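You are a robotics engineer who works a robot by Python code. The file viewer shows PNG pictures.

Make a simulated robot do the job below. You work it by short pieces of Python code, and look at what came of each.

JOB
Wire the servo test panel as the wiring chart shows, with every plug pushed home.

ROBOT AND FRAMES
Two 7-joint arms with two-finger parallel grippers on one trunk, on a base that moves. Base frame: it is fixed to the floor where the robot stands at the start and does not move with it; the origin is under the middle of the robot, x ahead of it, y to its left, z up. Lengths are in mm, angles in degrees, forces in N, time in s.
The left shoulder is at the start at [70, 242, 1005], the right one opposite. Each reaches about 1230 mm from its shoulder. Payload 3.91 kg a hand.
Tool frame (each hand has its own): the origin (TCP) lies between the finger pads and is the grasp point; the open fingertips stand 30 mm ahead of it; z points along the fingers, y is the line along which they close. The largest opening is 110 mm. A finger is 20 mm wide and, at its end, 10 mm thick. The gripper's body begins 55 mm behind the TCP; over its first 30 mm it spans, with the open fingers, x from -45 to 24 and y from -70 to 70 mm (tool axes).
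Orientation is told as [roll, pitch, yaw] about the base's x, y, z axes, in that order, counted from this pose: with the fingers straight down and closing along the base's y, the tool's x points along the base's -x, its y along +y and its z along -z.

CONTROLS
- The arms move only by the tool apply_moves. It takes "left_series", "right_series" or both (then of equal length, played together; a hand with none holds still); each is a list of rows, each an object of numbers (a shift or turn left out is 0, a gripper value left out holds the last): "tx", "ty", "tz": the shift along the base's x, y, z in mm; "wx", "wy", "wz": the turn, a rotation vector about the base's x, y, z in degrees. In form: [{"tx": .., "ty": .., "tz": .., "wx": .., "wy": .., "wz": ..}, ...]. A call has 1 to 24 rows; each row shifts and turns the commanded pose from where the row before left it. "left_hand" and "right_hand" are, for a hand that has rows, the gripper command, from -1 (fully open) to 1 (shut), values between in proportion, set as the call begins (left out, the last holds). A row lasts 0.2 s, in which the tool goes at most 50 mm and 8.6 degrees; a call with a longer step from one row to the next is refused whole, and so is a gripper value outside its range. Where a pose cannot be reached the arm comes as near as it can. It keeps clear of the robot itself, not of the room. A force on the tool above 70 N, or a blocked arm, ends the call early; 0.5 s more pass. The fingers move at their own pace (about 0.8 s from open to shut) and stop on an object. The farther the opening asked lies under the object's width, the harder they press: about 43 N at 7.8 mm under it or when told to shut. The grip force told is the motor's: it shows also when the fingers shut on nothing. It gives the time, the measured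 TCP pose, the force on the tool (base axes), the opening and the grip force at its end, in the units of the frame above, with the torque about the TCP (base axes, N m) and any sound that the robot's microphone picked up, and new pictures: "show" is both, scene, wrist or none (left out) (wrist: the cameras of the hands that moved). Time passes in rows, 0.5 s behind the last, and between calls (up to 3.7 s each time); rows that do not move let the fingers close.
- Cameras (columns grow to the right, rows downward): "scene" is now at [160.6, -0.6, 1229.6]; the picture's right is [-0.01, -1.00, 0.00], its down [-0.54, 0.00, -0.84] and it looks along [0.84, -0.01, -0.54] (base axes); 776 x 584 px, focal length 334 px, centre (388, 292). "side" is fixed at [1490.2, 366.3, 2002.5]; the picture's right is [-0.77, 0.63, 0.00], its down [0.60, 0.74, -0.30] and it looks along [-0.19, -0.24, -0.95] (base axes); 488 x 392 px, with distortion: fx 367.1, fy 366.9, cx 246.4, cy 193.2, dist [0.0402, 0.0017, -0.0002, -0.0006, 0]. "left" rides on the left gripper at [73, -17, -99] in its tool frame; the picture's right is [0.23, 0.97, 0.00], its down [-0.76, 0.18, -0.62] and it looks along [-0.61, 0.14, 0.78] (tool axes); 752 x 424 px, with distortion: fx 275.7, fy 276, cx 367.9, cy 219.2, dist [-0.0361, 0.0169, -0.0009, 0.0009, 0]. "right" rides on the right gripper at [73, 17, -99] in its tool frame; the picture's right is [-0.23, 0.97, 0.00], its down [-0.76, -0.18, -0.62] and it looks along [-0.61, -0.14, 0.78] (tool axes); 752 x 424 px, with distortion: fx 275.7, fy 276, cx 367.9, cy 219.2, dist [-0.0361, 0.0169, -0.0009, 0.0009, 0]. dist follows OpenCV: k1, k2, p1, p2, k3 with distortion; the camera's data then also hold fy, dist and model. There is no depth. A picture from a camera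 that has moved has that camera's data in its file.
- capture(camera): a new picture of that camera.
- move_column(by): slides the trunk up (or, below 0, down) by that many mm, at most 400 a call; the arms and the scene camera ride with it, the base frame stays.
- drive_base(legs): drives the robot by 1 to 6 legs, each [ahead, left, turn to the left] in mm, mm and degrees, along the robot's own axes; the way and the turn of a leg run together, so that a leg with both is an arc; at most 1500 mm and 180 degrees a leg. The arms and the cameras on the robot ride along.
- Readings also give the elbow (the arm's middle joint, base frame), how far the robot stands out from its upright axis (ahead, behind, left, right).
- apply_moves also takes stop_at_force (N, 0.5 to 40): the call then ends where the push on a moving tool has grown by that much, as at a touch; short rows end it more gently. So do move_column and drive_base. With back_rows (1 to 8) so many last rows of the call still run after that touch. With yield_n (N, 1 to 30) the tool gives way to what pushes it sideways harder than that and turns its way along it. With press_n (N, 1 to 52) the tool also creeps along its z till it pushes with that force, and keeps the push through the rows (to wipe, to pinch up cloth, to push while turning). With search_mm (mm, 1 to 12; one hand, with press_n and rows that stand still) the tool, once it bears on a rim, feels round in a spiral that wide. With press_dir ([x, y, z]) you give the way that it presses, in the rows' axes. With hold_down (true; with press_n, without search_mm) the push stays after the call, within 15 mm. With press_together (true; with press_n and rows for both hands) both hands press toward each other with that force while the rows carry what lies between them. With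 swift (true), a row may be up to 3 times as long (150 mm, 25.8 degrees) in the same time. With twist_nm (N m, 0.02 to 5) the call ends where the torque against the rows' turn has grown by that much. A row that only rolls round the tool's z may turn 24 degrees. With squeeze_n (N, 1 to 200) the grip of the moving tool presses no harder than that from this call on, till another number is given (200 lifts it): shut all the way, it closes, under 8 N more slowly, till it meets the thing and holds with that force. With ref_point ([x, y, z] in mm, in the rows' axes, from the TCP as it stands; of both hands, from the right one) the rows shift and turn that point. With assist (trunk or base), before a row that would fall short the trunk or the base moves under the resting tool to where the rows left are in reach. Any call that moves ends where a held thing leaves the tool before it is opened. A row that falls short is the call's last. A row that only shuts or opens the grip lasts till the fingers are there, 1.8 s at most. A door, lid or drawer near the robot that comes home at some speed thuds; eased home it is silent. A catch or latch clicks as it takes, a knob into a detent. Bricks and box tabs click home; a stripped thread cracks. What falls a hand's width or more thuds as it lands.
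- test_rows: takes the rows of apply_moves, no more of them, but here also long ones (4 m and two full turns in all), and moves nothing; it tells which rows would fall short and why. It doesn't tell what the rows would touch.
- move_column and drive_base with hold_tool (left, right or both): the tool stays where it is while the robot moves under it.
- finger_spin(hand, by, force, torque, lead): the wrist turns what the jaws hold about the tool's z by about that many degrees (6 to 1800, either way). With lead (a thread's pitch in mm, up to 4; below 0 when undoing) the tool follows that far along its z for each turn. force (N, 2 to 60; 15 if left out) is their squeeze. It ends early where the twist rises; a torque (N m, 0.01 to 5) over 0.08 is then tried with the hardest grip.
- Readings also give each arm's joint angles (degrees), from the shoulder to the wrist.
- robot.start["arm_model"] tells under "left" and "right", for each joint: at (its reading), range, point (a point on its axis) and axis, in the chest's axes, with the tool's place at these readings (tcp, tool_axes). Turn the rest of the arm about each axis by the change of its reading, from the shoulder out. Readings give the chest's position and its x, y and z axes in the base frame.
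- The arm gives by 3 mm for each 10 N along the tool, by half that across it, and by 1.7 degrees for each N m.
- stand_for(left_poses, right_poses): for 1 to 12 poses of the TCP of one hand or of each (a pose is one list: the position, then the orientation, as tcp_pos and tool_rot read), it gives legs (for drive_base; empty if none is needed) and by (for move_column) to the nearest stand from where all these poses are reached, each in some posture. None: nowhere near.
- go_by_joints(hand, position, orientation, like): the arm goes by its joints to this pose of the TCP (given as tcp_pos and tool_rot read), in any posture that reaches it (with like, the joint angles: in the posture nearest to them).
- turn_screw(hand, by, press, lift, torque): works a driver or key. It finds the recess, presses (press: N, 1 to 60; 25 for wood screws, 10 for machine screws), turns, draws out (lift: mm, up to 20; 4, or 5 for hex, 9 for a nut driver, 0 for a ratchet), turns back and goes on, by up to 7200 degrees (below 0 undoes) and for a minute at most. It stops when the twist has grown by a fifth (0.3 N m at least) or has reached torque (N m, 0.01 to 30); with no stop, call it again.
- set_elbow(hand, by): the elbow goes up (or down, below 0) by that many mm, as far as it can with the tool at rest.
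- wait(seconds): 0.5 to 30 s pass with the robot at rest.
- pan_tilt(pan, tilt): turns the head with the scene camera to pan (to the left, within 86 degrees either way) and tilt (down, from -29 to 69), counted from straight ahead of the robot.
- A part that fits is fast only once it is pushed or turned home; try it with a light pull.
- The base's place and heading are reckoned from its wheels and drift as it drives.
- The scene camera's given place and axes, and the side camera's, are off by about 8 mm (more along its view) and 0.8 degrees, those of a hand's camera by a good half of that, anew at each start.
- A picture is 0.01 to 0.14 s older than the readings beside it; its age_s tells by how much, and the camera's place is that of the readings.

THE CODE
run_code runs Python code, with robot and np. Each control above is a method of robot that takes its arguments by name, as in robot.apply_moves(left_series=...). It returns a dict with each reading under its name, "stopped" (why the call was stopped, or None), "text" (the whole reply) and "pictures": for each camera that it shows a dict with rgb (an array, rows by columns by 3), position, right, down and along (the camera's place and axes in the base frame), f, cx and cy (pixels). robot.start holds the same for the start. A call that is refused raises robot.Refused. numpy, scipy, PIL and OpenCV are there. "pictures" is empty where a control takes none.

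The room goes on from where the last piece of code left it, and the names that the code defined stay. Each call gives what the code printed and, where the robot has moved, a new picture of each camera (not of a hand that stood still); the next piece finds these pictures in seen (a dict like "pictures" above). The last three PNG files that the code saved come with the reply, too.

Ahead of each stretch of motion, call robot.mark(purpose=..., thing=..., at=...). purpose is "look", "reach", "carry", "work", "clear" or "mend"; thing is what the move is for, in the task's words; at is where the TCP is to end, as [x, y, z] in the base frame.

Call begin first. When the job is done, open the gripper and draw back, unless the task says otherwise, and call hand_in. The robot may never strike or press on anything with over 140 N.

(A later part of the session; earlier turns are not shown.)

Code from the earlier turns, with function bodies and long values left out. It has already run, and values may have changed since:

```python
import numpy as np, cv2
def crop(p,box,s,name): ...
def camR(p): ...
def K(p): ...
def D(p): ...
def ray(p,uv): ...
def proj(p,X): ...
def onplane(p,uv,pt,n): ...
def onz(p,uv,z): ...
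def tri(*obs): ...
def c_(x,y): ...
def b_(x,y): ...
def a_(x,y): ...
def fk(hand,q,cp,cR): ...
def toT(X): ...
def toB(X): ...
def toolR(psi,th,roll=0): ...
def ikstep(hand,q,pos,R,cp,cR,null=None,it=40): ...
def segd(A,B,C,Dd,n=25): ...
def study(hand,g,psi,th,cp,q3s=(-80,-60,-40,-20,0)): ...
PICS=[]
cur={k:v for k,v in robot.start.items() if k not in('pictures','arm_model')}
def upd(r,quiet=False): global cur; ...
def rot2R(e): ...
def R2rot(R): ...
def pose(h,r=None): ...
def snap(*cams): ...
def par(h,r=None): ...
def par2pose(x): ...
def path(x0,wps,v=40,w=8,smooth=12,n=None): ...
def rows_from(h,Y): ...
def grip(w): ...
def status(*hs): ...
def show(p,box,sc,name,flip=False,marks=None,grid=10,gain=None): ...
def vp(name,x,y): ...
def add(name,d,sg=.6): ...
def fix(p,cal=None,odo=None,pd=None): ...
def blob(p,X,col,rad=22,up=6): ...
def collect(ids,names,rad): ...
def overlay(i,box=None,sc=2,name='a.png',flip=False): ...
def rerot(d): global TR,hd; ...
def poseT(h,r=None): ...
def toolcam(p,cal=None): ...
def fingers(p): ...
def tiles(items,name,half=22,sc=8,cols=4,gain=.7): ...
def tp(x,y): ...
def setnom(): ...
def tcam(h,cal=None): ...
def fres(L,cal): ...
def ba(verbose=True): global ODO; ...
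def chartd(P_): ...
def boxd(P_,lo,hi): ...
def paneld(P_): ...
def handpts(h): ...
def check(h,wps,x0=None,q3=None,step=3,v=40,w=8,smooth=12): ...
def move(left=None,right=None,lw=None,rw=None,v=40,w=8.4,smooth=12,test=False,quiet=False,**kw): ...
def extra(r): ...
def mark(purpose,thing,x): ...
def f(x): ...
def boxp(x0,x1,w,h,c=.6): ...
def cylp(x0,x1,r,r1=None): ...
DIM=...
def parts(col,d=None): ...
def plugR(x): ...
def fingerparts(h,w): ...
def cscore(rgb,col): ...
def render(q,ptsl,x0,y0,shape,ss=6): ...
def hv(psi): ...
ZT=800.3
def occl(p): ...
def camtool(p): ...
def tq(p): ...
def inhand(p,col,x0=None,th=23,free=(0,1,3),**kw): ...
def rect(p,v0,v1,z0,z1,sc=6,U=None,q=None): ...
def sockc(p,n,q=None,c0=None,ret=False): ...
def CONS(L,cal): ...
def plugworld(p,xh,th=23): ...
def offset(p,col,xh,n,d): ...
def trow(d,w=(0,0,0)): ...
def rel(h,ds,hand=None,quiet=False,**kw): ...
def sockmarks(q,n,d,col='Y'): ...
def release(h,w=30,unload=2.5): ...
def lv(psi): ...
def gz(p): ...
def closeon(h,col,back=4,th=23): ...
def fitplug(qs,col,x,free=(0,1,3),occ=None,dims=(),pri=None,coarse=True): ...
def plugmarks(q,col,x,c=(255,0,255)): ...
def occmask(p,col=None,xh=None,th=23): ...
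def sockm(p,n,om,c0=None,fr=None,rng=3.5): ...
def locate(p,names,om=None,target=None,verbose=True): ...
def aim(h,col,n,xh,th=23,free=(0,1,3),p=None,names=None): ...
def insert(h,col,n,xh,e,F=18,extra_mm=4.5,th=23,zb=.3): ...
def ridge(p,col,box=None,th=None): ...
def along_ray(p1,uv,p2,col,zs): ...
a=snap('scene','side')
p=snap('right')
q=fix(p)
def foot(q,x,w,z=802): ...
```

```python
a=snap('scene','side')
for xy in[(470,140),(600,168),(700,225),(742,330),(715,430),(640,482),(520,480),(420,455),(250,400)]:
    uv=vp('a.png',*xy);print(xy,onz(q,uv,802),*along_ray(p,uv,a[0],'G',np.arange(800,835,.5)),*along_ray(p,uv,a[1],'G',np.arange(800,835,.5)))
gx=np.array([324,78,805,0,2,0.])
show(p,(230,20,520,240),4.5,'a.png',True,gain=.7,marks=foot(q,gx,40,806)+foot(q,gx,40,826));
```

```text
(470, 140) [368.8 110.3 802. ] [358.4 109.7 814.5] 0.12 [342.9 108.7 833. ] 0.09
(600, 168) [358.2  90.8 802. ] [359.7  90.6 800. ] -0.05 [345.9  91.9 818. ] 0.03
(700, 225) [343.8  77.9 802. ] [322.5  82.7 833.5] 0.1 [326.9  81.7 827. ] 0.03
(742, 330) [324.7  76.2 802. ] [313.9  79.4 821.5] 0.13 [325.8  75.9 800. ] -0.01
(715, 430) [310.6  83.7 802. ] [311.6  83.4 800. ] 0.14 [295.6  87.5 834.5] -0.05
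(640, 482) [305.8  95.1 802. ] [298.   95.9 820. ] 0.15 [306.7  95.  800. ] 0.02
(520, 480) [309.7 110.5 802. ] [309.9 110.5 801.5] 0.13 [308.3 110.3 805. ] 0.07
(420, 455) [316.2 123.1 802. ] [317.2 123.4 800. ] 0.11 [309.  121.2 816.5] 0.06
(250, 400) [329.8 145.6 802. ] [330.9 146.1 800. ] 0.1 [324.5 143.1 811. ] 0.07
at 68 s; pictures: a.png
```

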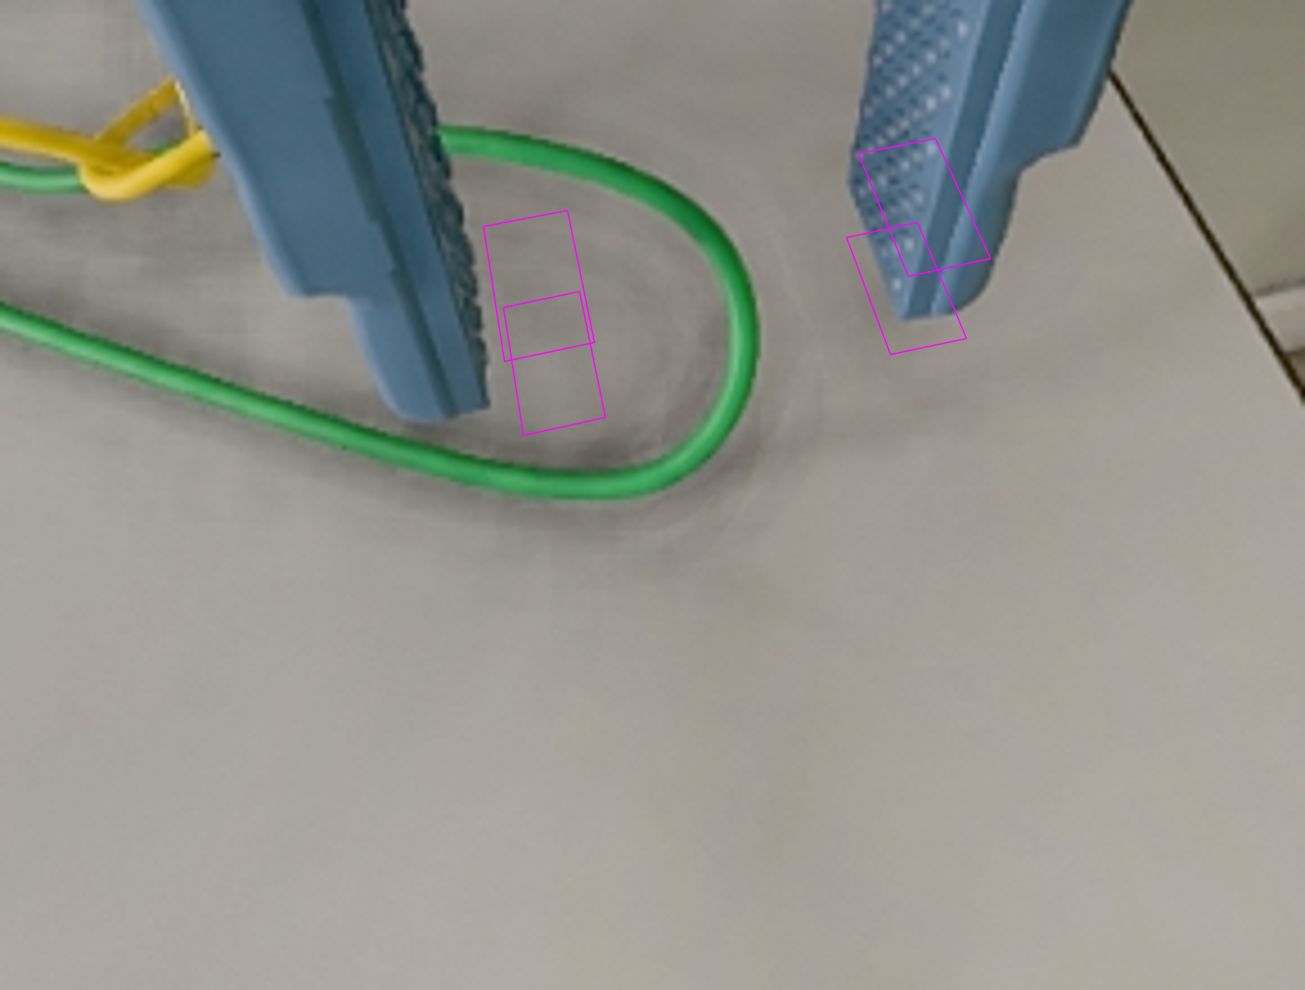

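```python
mark('mend','green cable pushed under the panel',(325,78,806,0,2))
move(right=[(325,78,834,0,2),(325,78,806,0,2)],v=14,rw=40,smooth=3)
rel('right',[(0,0,0)],hand=0)
p=snap('right');show(p,(280,60,520,260),4,'b.png',True,gain=.7)
if 1.0<cur['right_width']<5:
    mark('mend','green cable pushed under the panel',(200,60,812,-50,2))
    move(right=[(280,58,812,-15,2),(200,60,812,-50,2)],v=22,w=6)
    s=snap('scene');show(s,(430,200,620,400),5,'a.png');
```

```text
right t70 G [324.3  77.5 805.3  -0.2   1.8   0.1] F [ 0.6 -0.8  0.1] w 40.4 0.1 q [  76.   68. -116.  114. -116.   56. -124.] elb [  45. -243. 1309.]
right t70 G [324.1  77.6 805.5  -0.3   2.2   0.1] F [ 0.4  0.9 -0.4] w 2.2 42.9 q [  76.   68. -116.  114. -116.   56. -123.] elb [  43. -244. 1310.]
right t73 G [200.2  61.3 812.8 -49.9   1.8  -0.1] F [1.3 0.2 0.5] w 2.3 42.4 q [  69.   78. -114.  126. -126.   59.  -69.] elb [ -46. -275. 1312.]
at 74 s; pictures: scene, right, side, b.png, a.png
```

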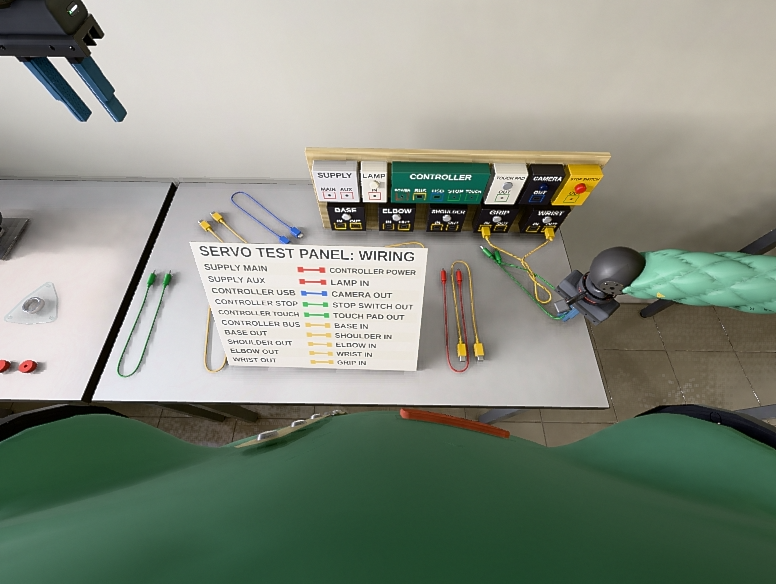

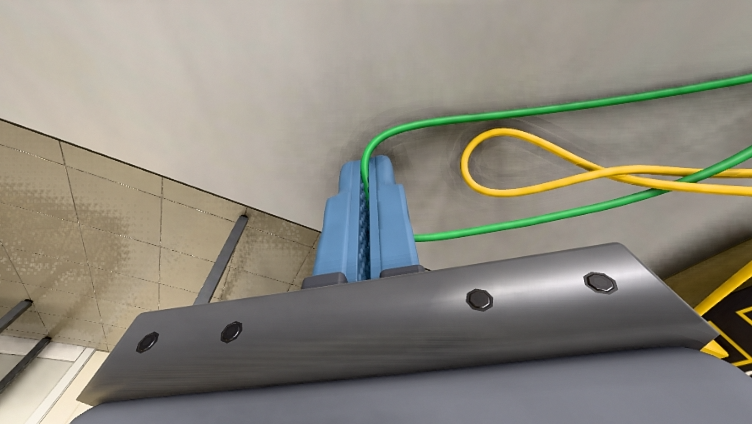

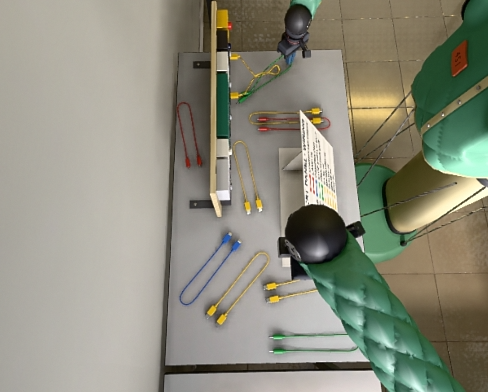

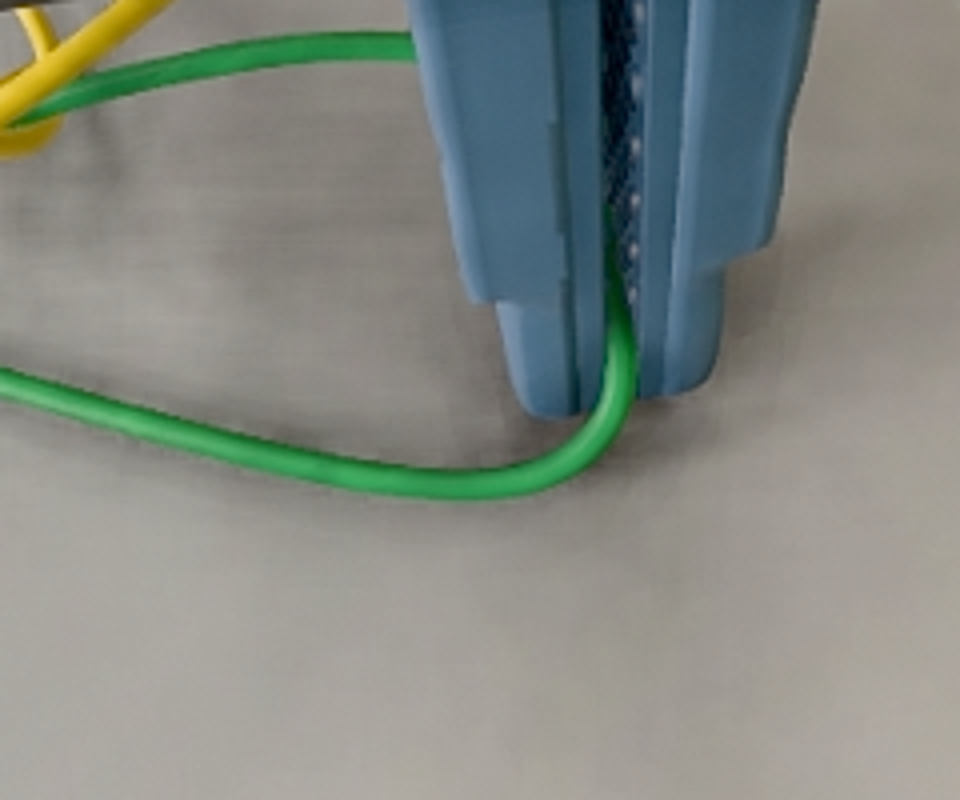

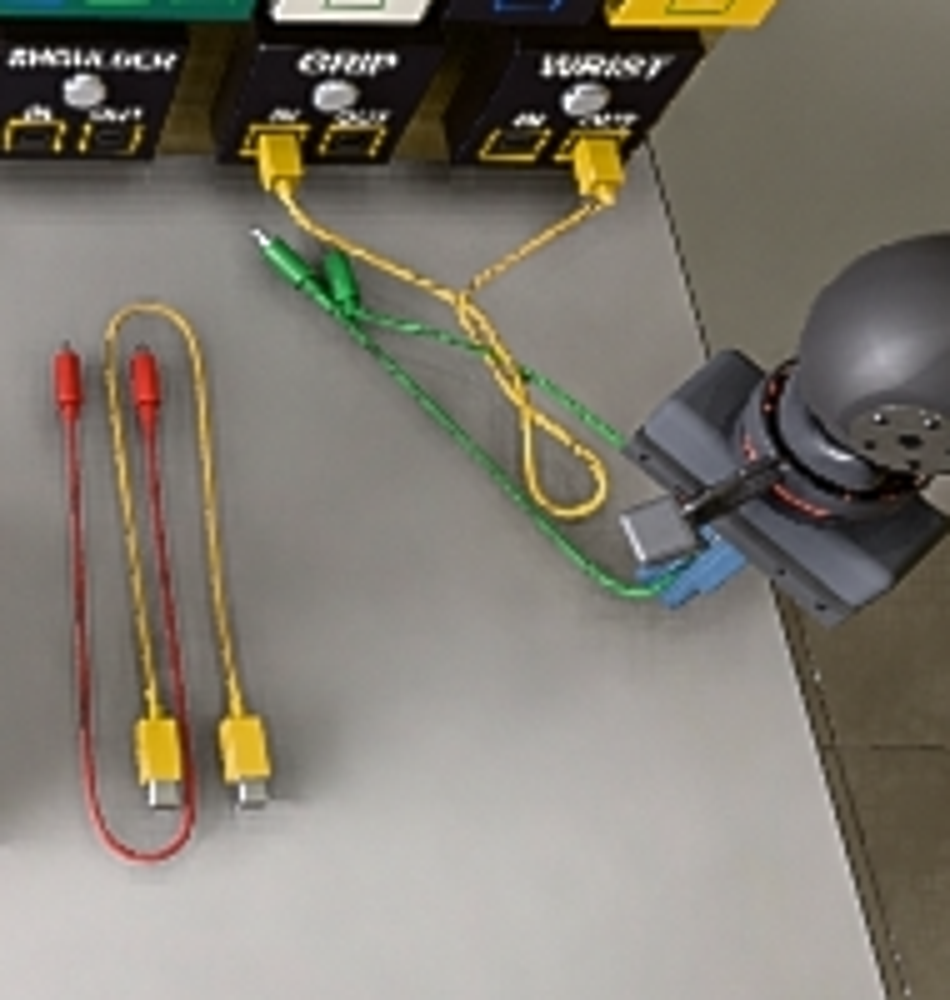

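```python
mark('mend','green cable threaded through the yellow one',(50,70,815,-72,2))
W=[(120,58,815,-62,2),(50,66,815,-72,2)]
if move(right=W,test=True): move(right=W,v=15,stop_at_force=4)
s=snap('scene');show(s,(430,200,620,400),5,'a.png');
```

```text
5 every row is in reach
right t81 G [ 48.   64.3 814.  -71.9   1.8  -0.2] F [-0.6 -0.2  0.8] w 2.2 42.9 q [  58.   87. -116.  138. -142.   58.  -39.] elb [-129. -295. 1332.]
at 82 s; pictures: scene, right, side, a.png
```

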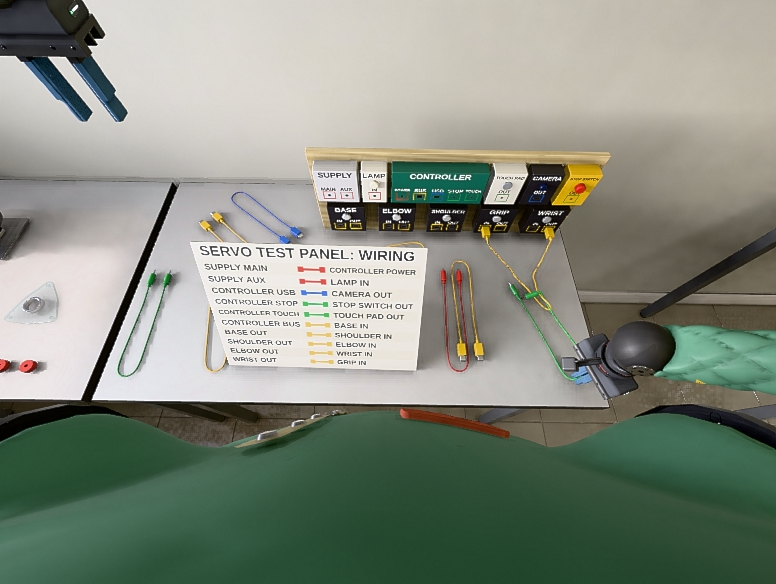

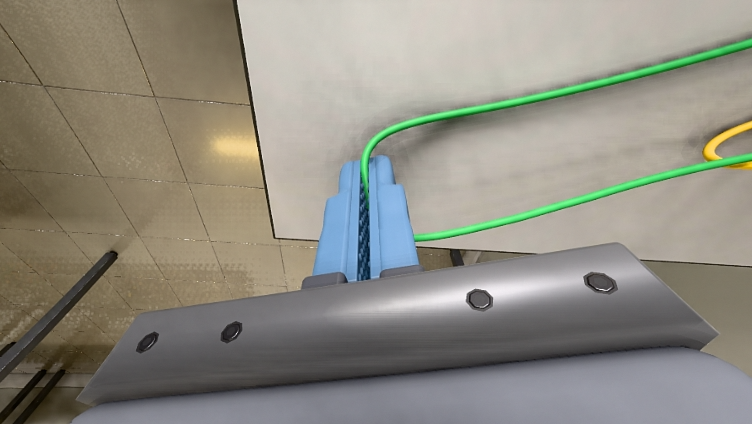

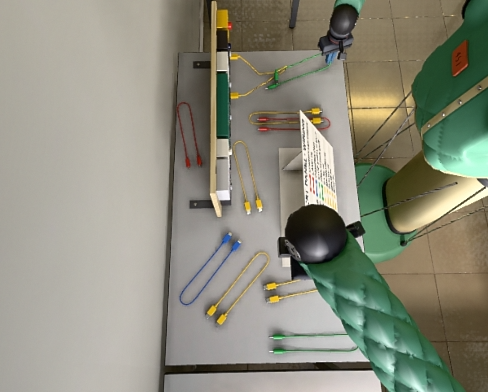

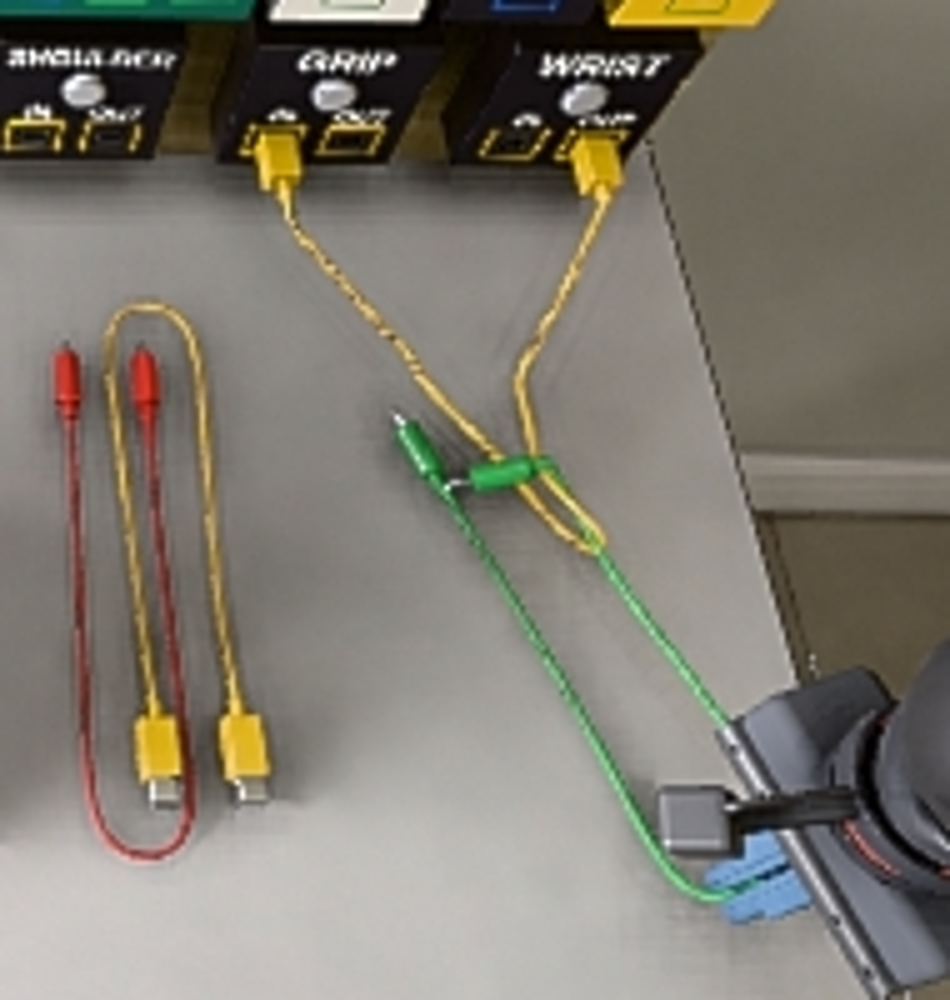

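```python
mark('mend','green cable threaded through the yellow one',(-2,42,825,-70,2))
W=[(-2,42,825,-70,2)]
if move(right=W,test=True): move(right=W,v=15,stop_at_force=4)
a=snap('scene','side');show(a[0],(470,215,600,385),6,'a.png');show(a[1],(225,30,345,110),10,'b.png');
```

```text
2 every row is in reach
right t85 G [ -1.8  43.3 827.1 -70.1   2.3   0.5] F [-0.3 -0.5  0.1] w 2.2 43.4 q [  55.   93. -117.  141. -147.   56.  -42.] elb [-177. -298. 1362.]
at 85 s; pictures: scene, right, side, a.png, b.png
```

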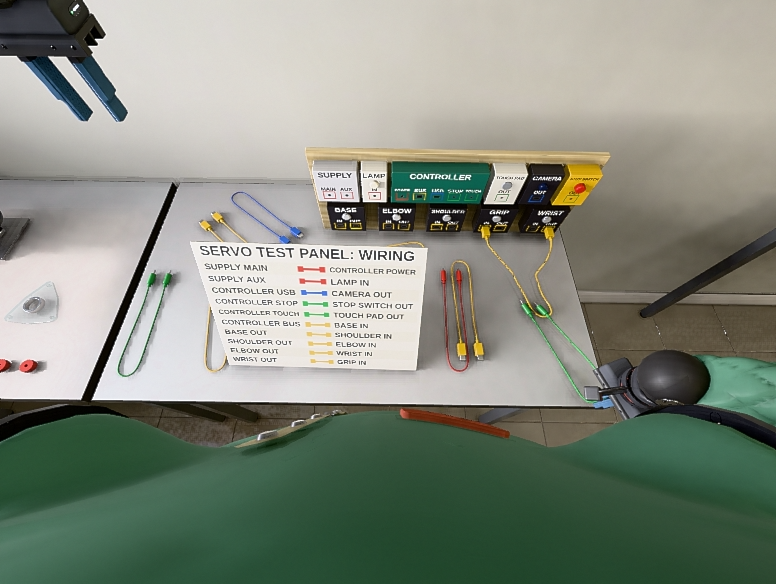

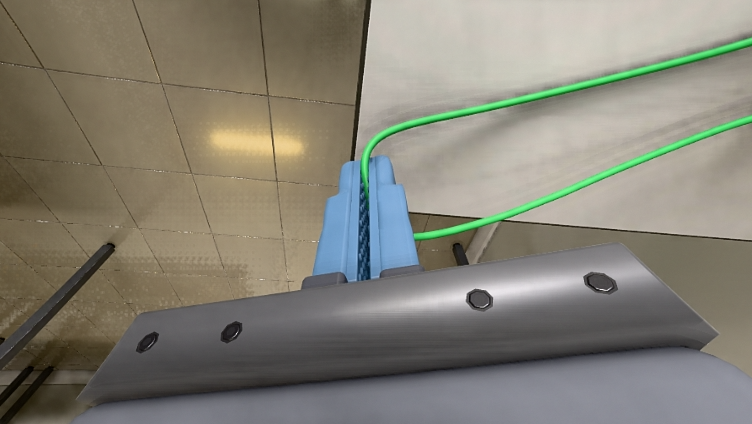

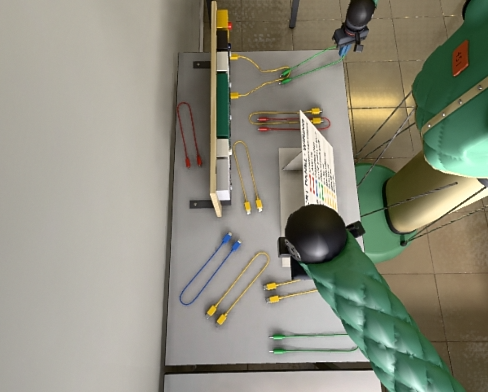

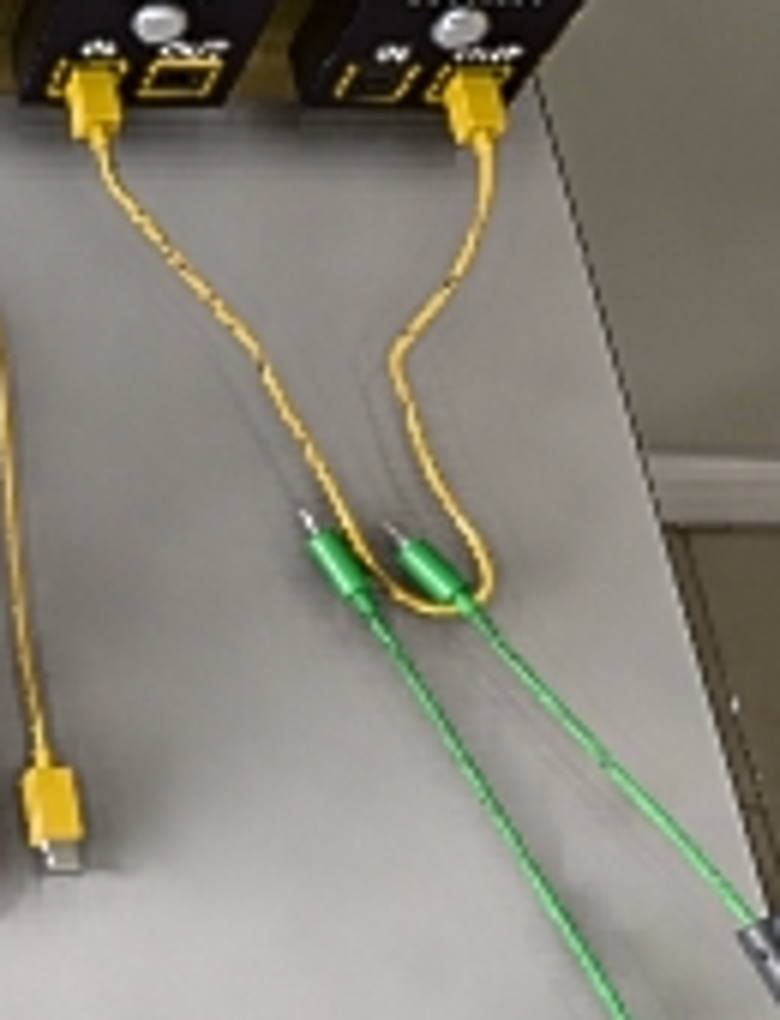

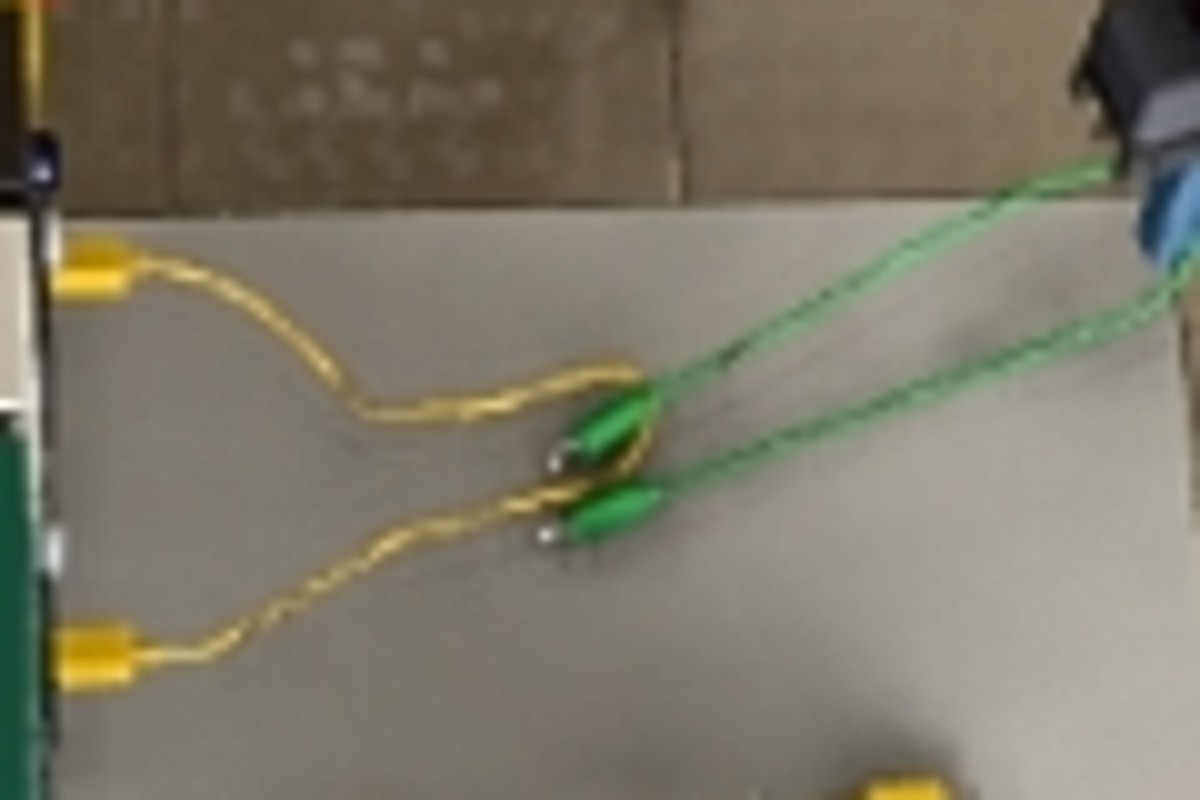

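```python
W=[(70,60,920,-62,2),(190,140,1050,-48,2),(205,215,1062,-40,2),(185,205,1030,-40,2),(115,125,930,-40,2),(55,62,840,-40,2),(24,32,808,-40,2)]
check('right',W,step=4,v=35)
mark('mend','green cable, laid on clear table',W[-1])
if move(right=W,test=True,v=35): move(right=W,v=35,smooth=18)
a=snap('scene','side');show(a[0],(430,215,620,415),5,'a.png');show(a[1],(225,30,365,140),8,'b.png');
```

```text
2 [ 50.  55. 894. -64.   2.   0.] [  69.   94. -117.  144. -133.   64.  -55.] 0 279 302 374 353
6 [134. 103. 990. -54.   2.   0.] [  88.   88. -117.  145. -116.   75.  -63.] -1 235 219 332 306
10 [ 199.  186. 1057.  -43.    2.    0.] [ 100.   73. -117.  144. -105.   78.  -64.] 0 182 181 287 289
14 [152. 168. 984. -40.   2.   0.] [  87.   77. -117.  145. -117.   75.  -67.] -1 186 203 271 283
18 [ 87.  95. 888. -40.   2.   0.] [  71.   87. -117.  142. -132.   65.  -73.] 2 255 267 326 315
22 [ 24.  32. 808. -40.   2.   0.] [  57.   91. -117.  136. -143.   53.  -74.] 8 319 330 388 368
min: joint margin, hand-chart, hand-panel, forearm-chart, forearm-panel [ -1 154 180 260 280]
23 right hand would fall short: row 4, 5, 6, 7, 10, 11, 12 (row 4: joint 4 at its end (1 is at the shoulder); short by 12.0 mm and 1.0 degrees; another posture of the arm reaches the last pose; with assist the robot looks for a place from which the rows are in reach)
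at 85 s; pictures: scene, side, a.png, b.png
```

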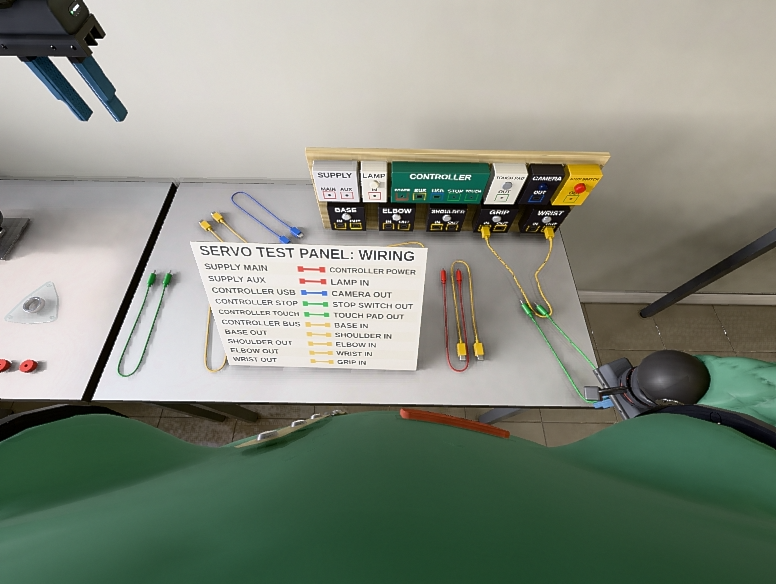

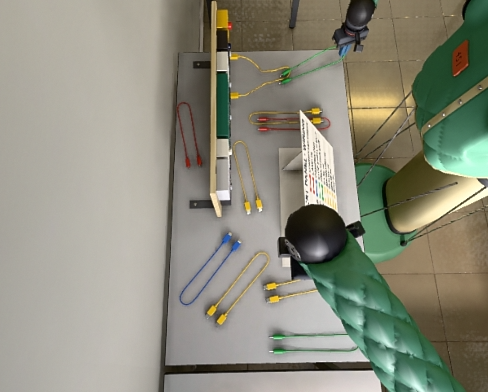

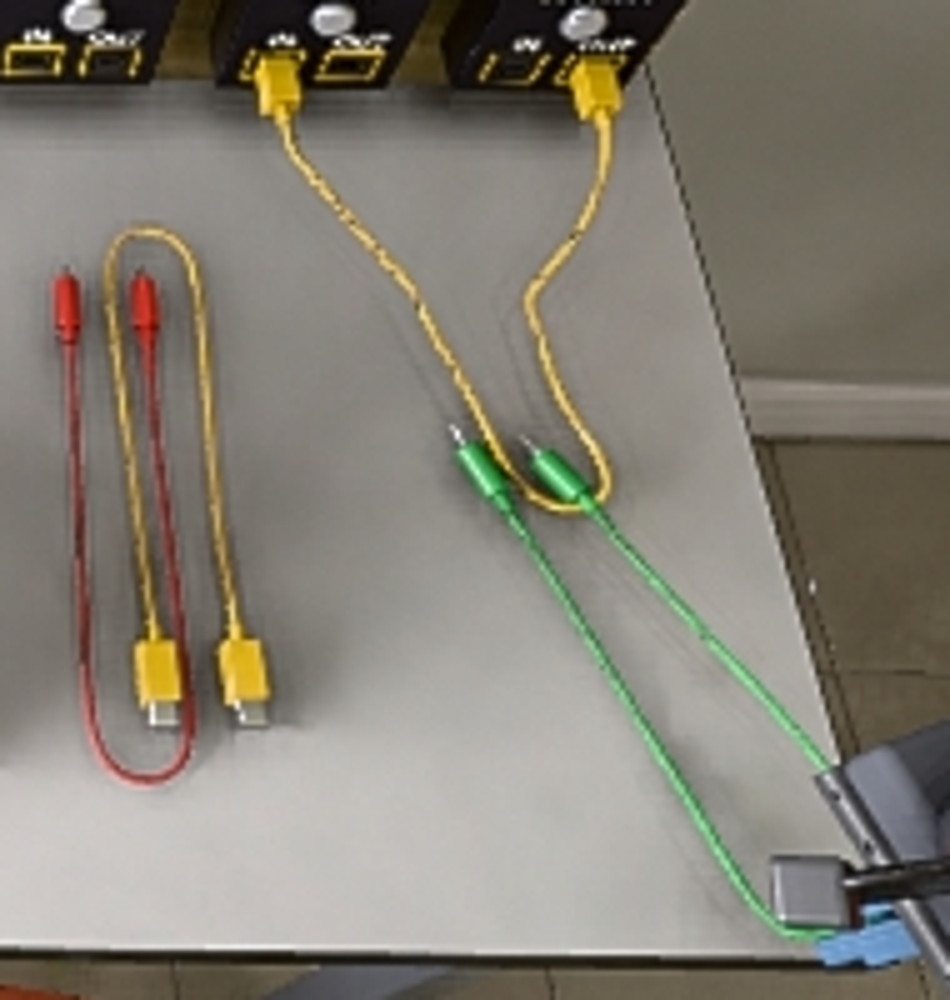

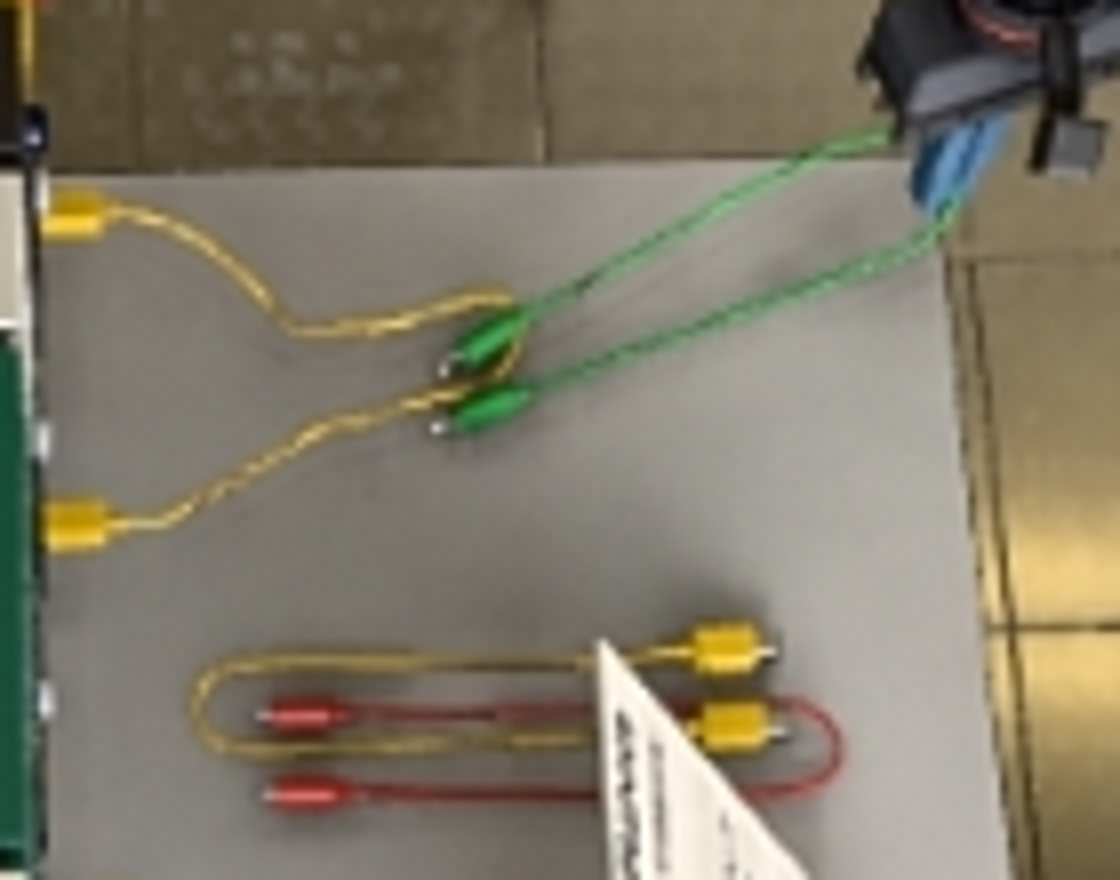

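```python
W=[(75,55,905,-60,-8),(195,135,1045,-46,-14),(205,215,1058,-40,-14),(185,205,1028,-40,-13),(115,125,930,-40,-8),(55,62,840,-40,-1),(24,32,808,-40,2)]
check('right',W,step=4,v=35)
mark('mend','green cable, laid on clear table',W[-1])
if move(right=W,test=True,v=35):
    move(right=W,v=35,smooth=18)
    a=snap('scene','side');show(a[0],(430,215,620,415),5,'a.png');show(a[1],(225,30,365,140),8,'b.png');
```

```text
2 [ 58.  52. 888. -62.  -6.   0.] [  71.   95. -117.  140. -121.   58.  -66.] 4 293 286 390 334
6 [142. 100. 983. -52. -11.   0.] [  90.   89. -117.  139. -100.   70.  -78.] 5 255 198 356 271
10 [ 201.  183. 1053.  -42.  -14.    0.] [ 100.   75. -117.  137.  -87.   73.  -78.] 7 200 156 312 253
14 [153. 168. 983. -40. -11.   0.] [  89.   78. -117.  140. -101.   70.  -77.] 4 196 188 287 253
18 [ 87.  95. 888. -40.  -5.   0.] [  73.   87. -117.  140. -122.   63.  -79.] 4 262 257 334 298
22 [ 24.  32. 808. -40.   2.   0.] [  57.   91. -117.  136. -143.   53.  -74.] 8 319 330 388 368
min: joint margin, hand-chart, hand-panel, forearm-chart, forearm-panel [  3 168 156 280 247]
23 every row is in reach
right t90 G [ 27.   33.9 807.9 -39.6   1.8  -0.3] F [-0.9 -0.3 -0.3] w 2.2 43.0 q [  56.   91. -117.  137. -144.   54.  -74.] elb [-162. -295. 1353.]
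at 90 s; pictures: scene, right, side, a.png, b.png
```

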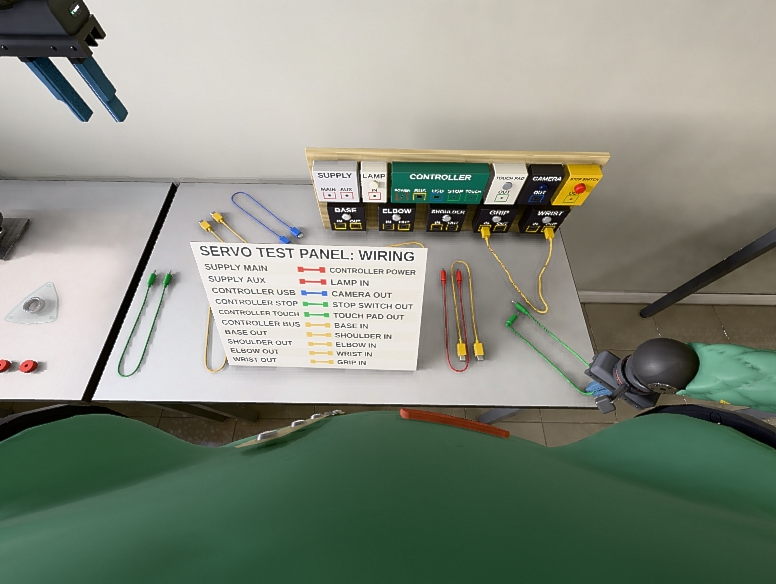

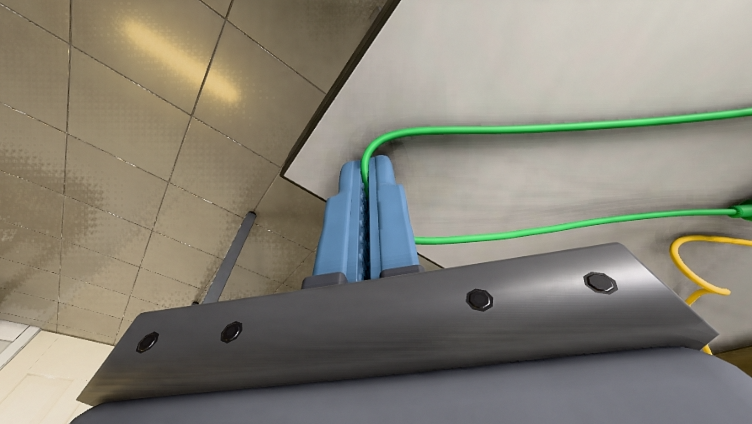

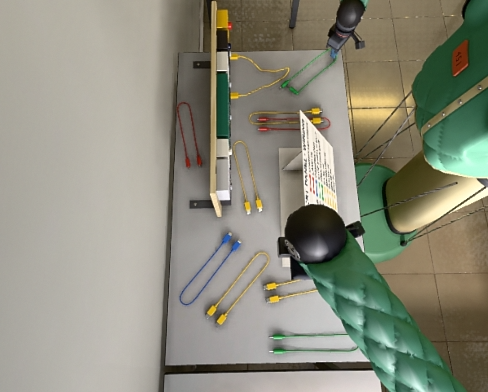

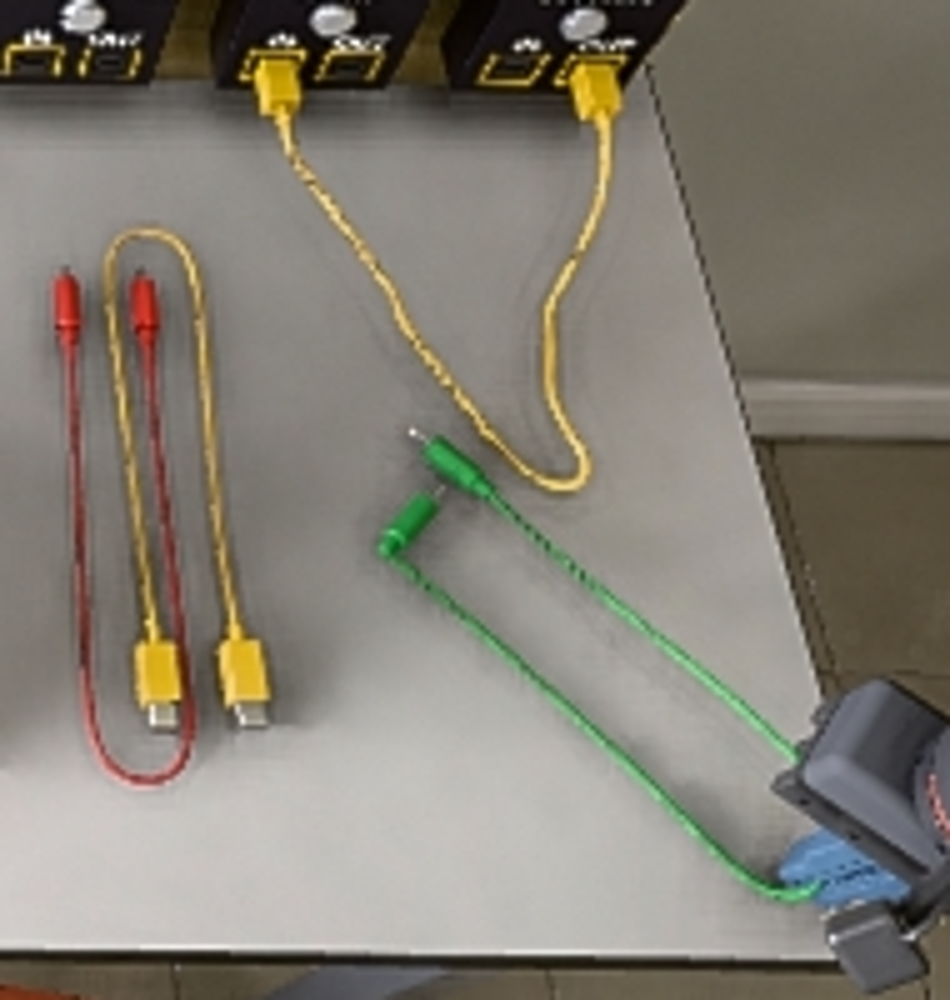

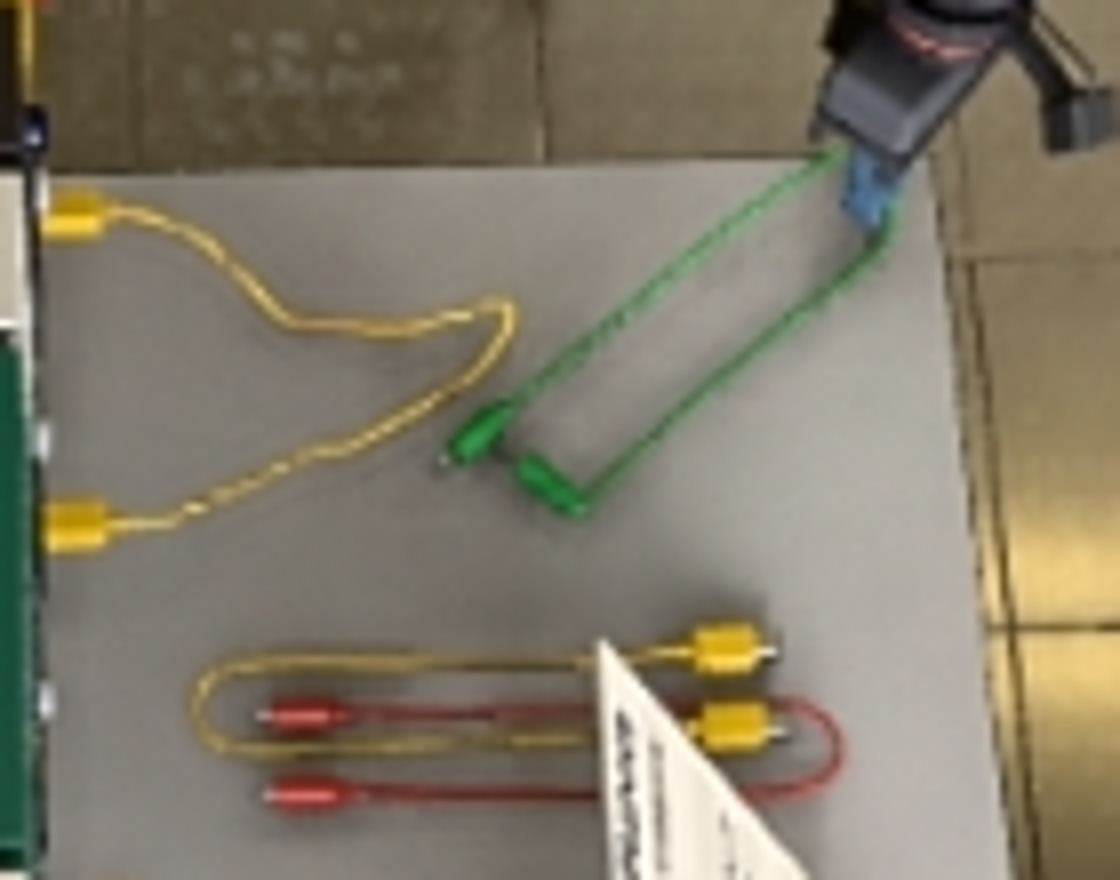

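```python
X,e_=tri((fix(PICS[23]),(519,222)),(fix(PICS[24]),(220+430/8,30+238/8)));t,R=poseT('right',PICS[23]['st']);print('wrist blob',(X-t)@R,e_)
def handpts(h):
    s=-1 if h=='left' else 1
    b=[(x,y,z,0) for x in(-45,-10,24) for y in(-57,-30,0,30,57) for z in(-55,-85,-105)]
    return np.array(b+[(82,s*19,-110,26),(55,s*12,-145,18),(0,0,-135,42),(0,0,-205,52)],float)
W=[(30,36,845,-42,3),(95,130,865,-110,15),(118,274,850,-178,23)]
check('right',W,step=4)
mark('clear','green cable',W[0]);rel('right',[(0,0,0)],hand=16,quiet=True)
mark('reach','yellow cable plug for ELBOW OUT',(118,274,807,-178,23))
if move(right=W,test=True): move(right=W,rw=30)
def hover(h,col,x0,name='a.png',**kw):
    p=snap(h);q=fix(p);x=fitplug([q],col,(x0[0],x0[1],ZT+DIM[col]['H']/2,x0[2]),occ=[occl(p)],**kw);print('pic',p['id'],'plug',x)
    g=np.r_[x[:3]-4*hv(x[3]),x[3],23,0]
    show(p,(260,40,480,220),5,name,True,gain=.8,marks=plugmarks(q,col,x)+foot(q,g,cur[h+'_width']));return x
x=hover('right','Y',(114,274,-178))
```

```text
wrist blob [  -1.4    6.7 -194.7] [0.1, 0.1]
3 [ 48.  62. 851. -61.   6.   0.] [  62.   88. -117.  141. -144.   64.  -49.] 3 264 311 350 351
7 [ 77. 104. 859. -91.  12.   0.] [  66.   78. -117.  141. -139.   77.  -12.] 3 187 291 278 307
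11 [  99.  154.  863. -121.   16.    0.] [  70.   68. -117.  138. -125.   83.   21.] 6 146 224 207 251
15 [ 109.  218.  856. -151.   20.    0.] [  72.   59. -117.  133. -111.   80.   52.] 11 112 173 148 205
19 [ 118.  274.  850. -178.   23.    0.] [  73.   54. -117.  130. -102.   71.   75.] 14 83 152 120 174
min: joint margin, hand-chart, hand-panel, forearm-chart, forearm-panel [  2  83 152 120 174]
19 every row is in reach
right t96 G [ 116.   274.   847.9 -178.3   23.7    0.3] F [ 0.1 -0.  -0.1] w 30.2 0.0 q [  54.   58.  -96.  131. -106.   83.   74.] elb [  81. -190. 1189.]
pic 54 plug [ 112.7  275.4  806.4 -175.9    0.     0. ]
at 96 s; pictures: scene, right, side, a.png
```

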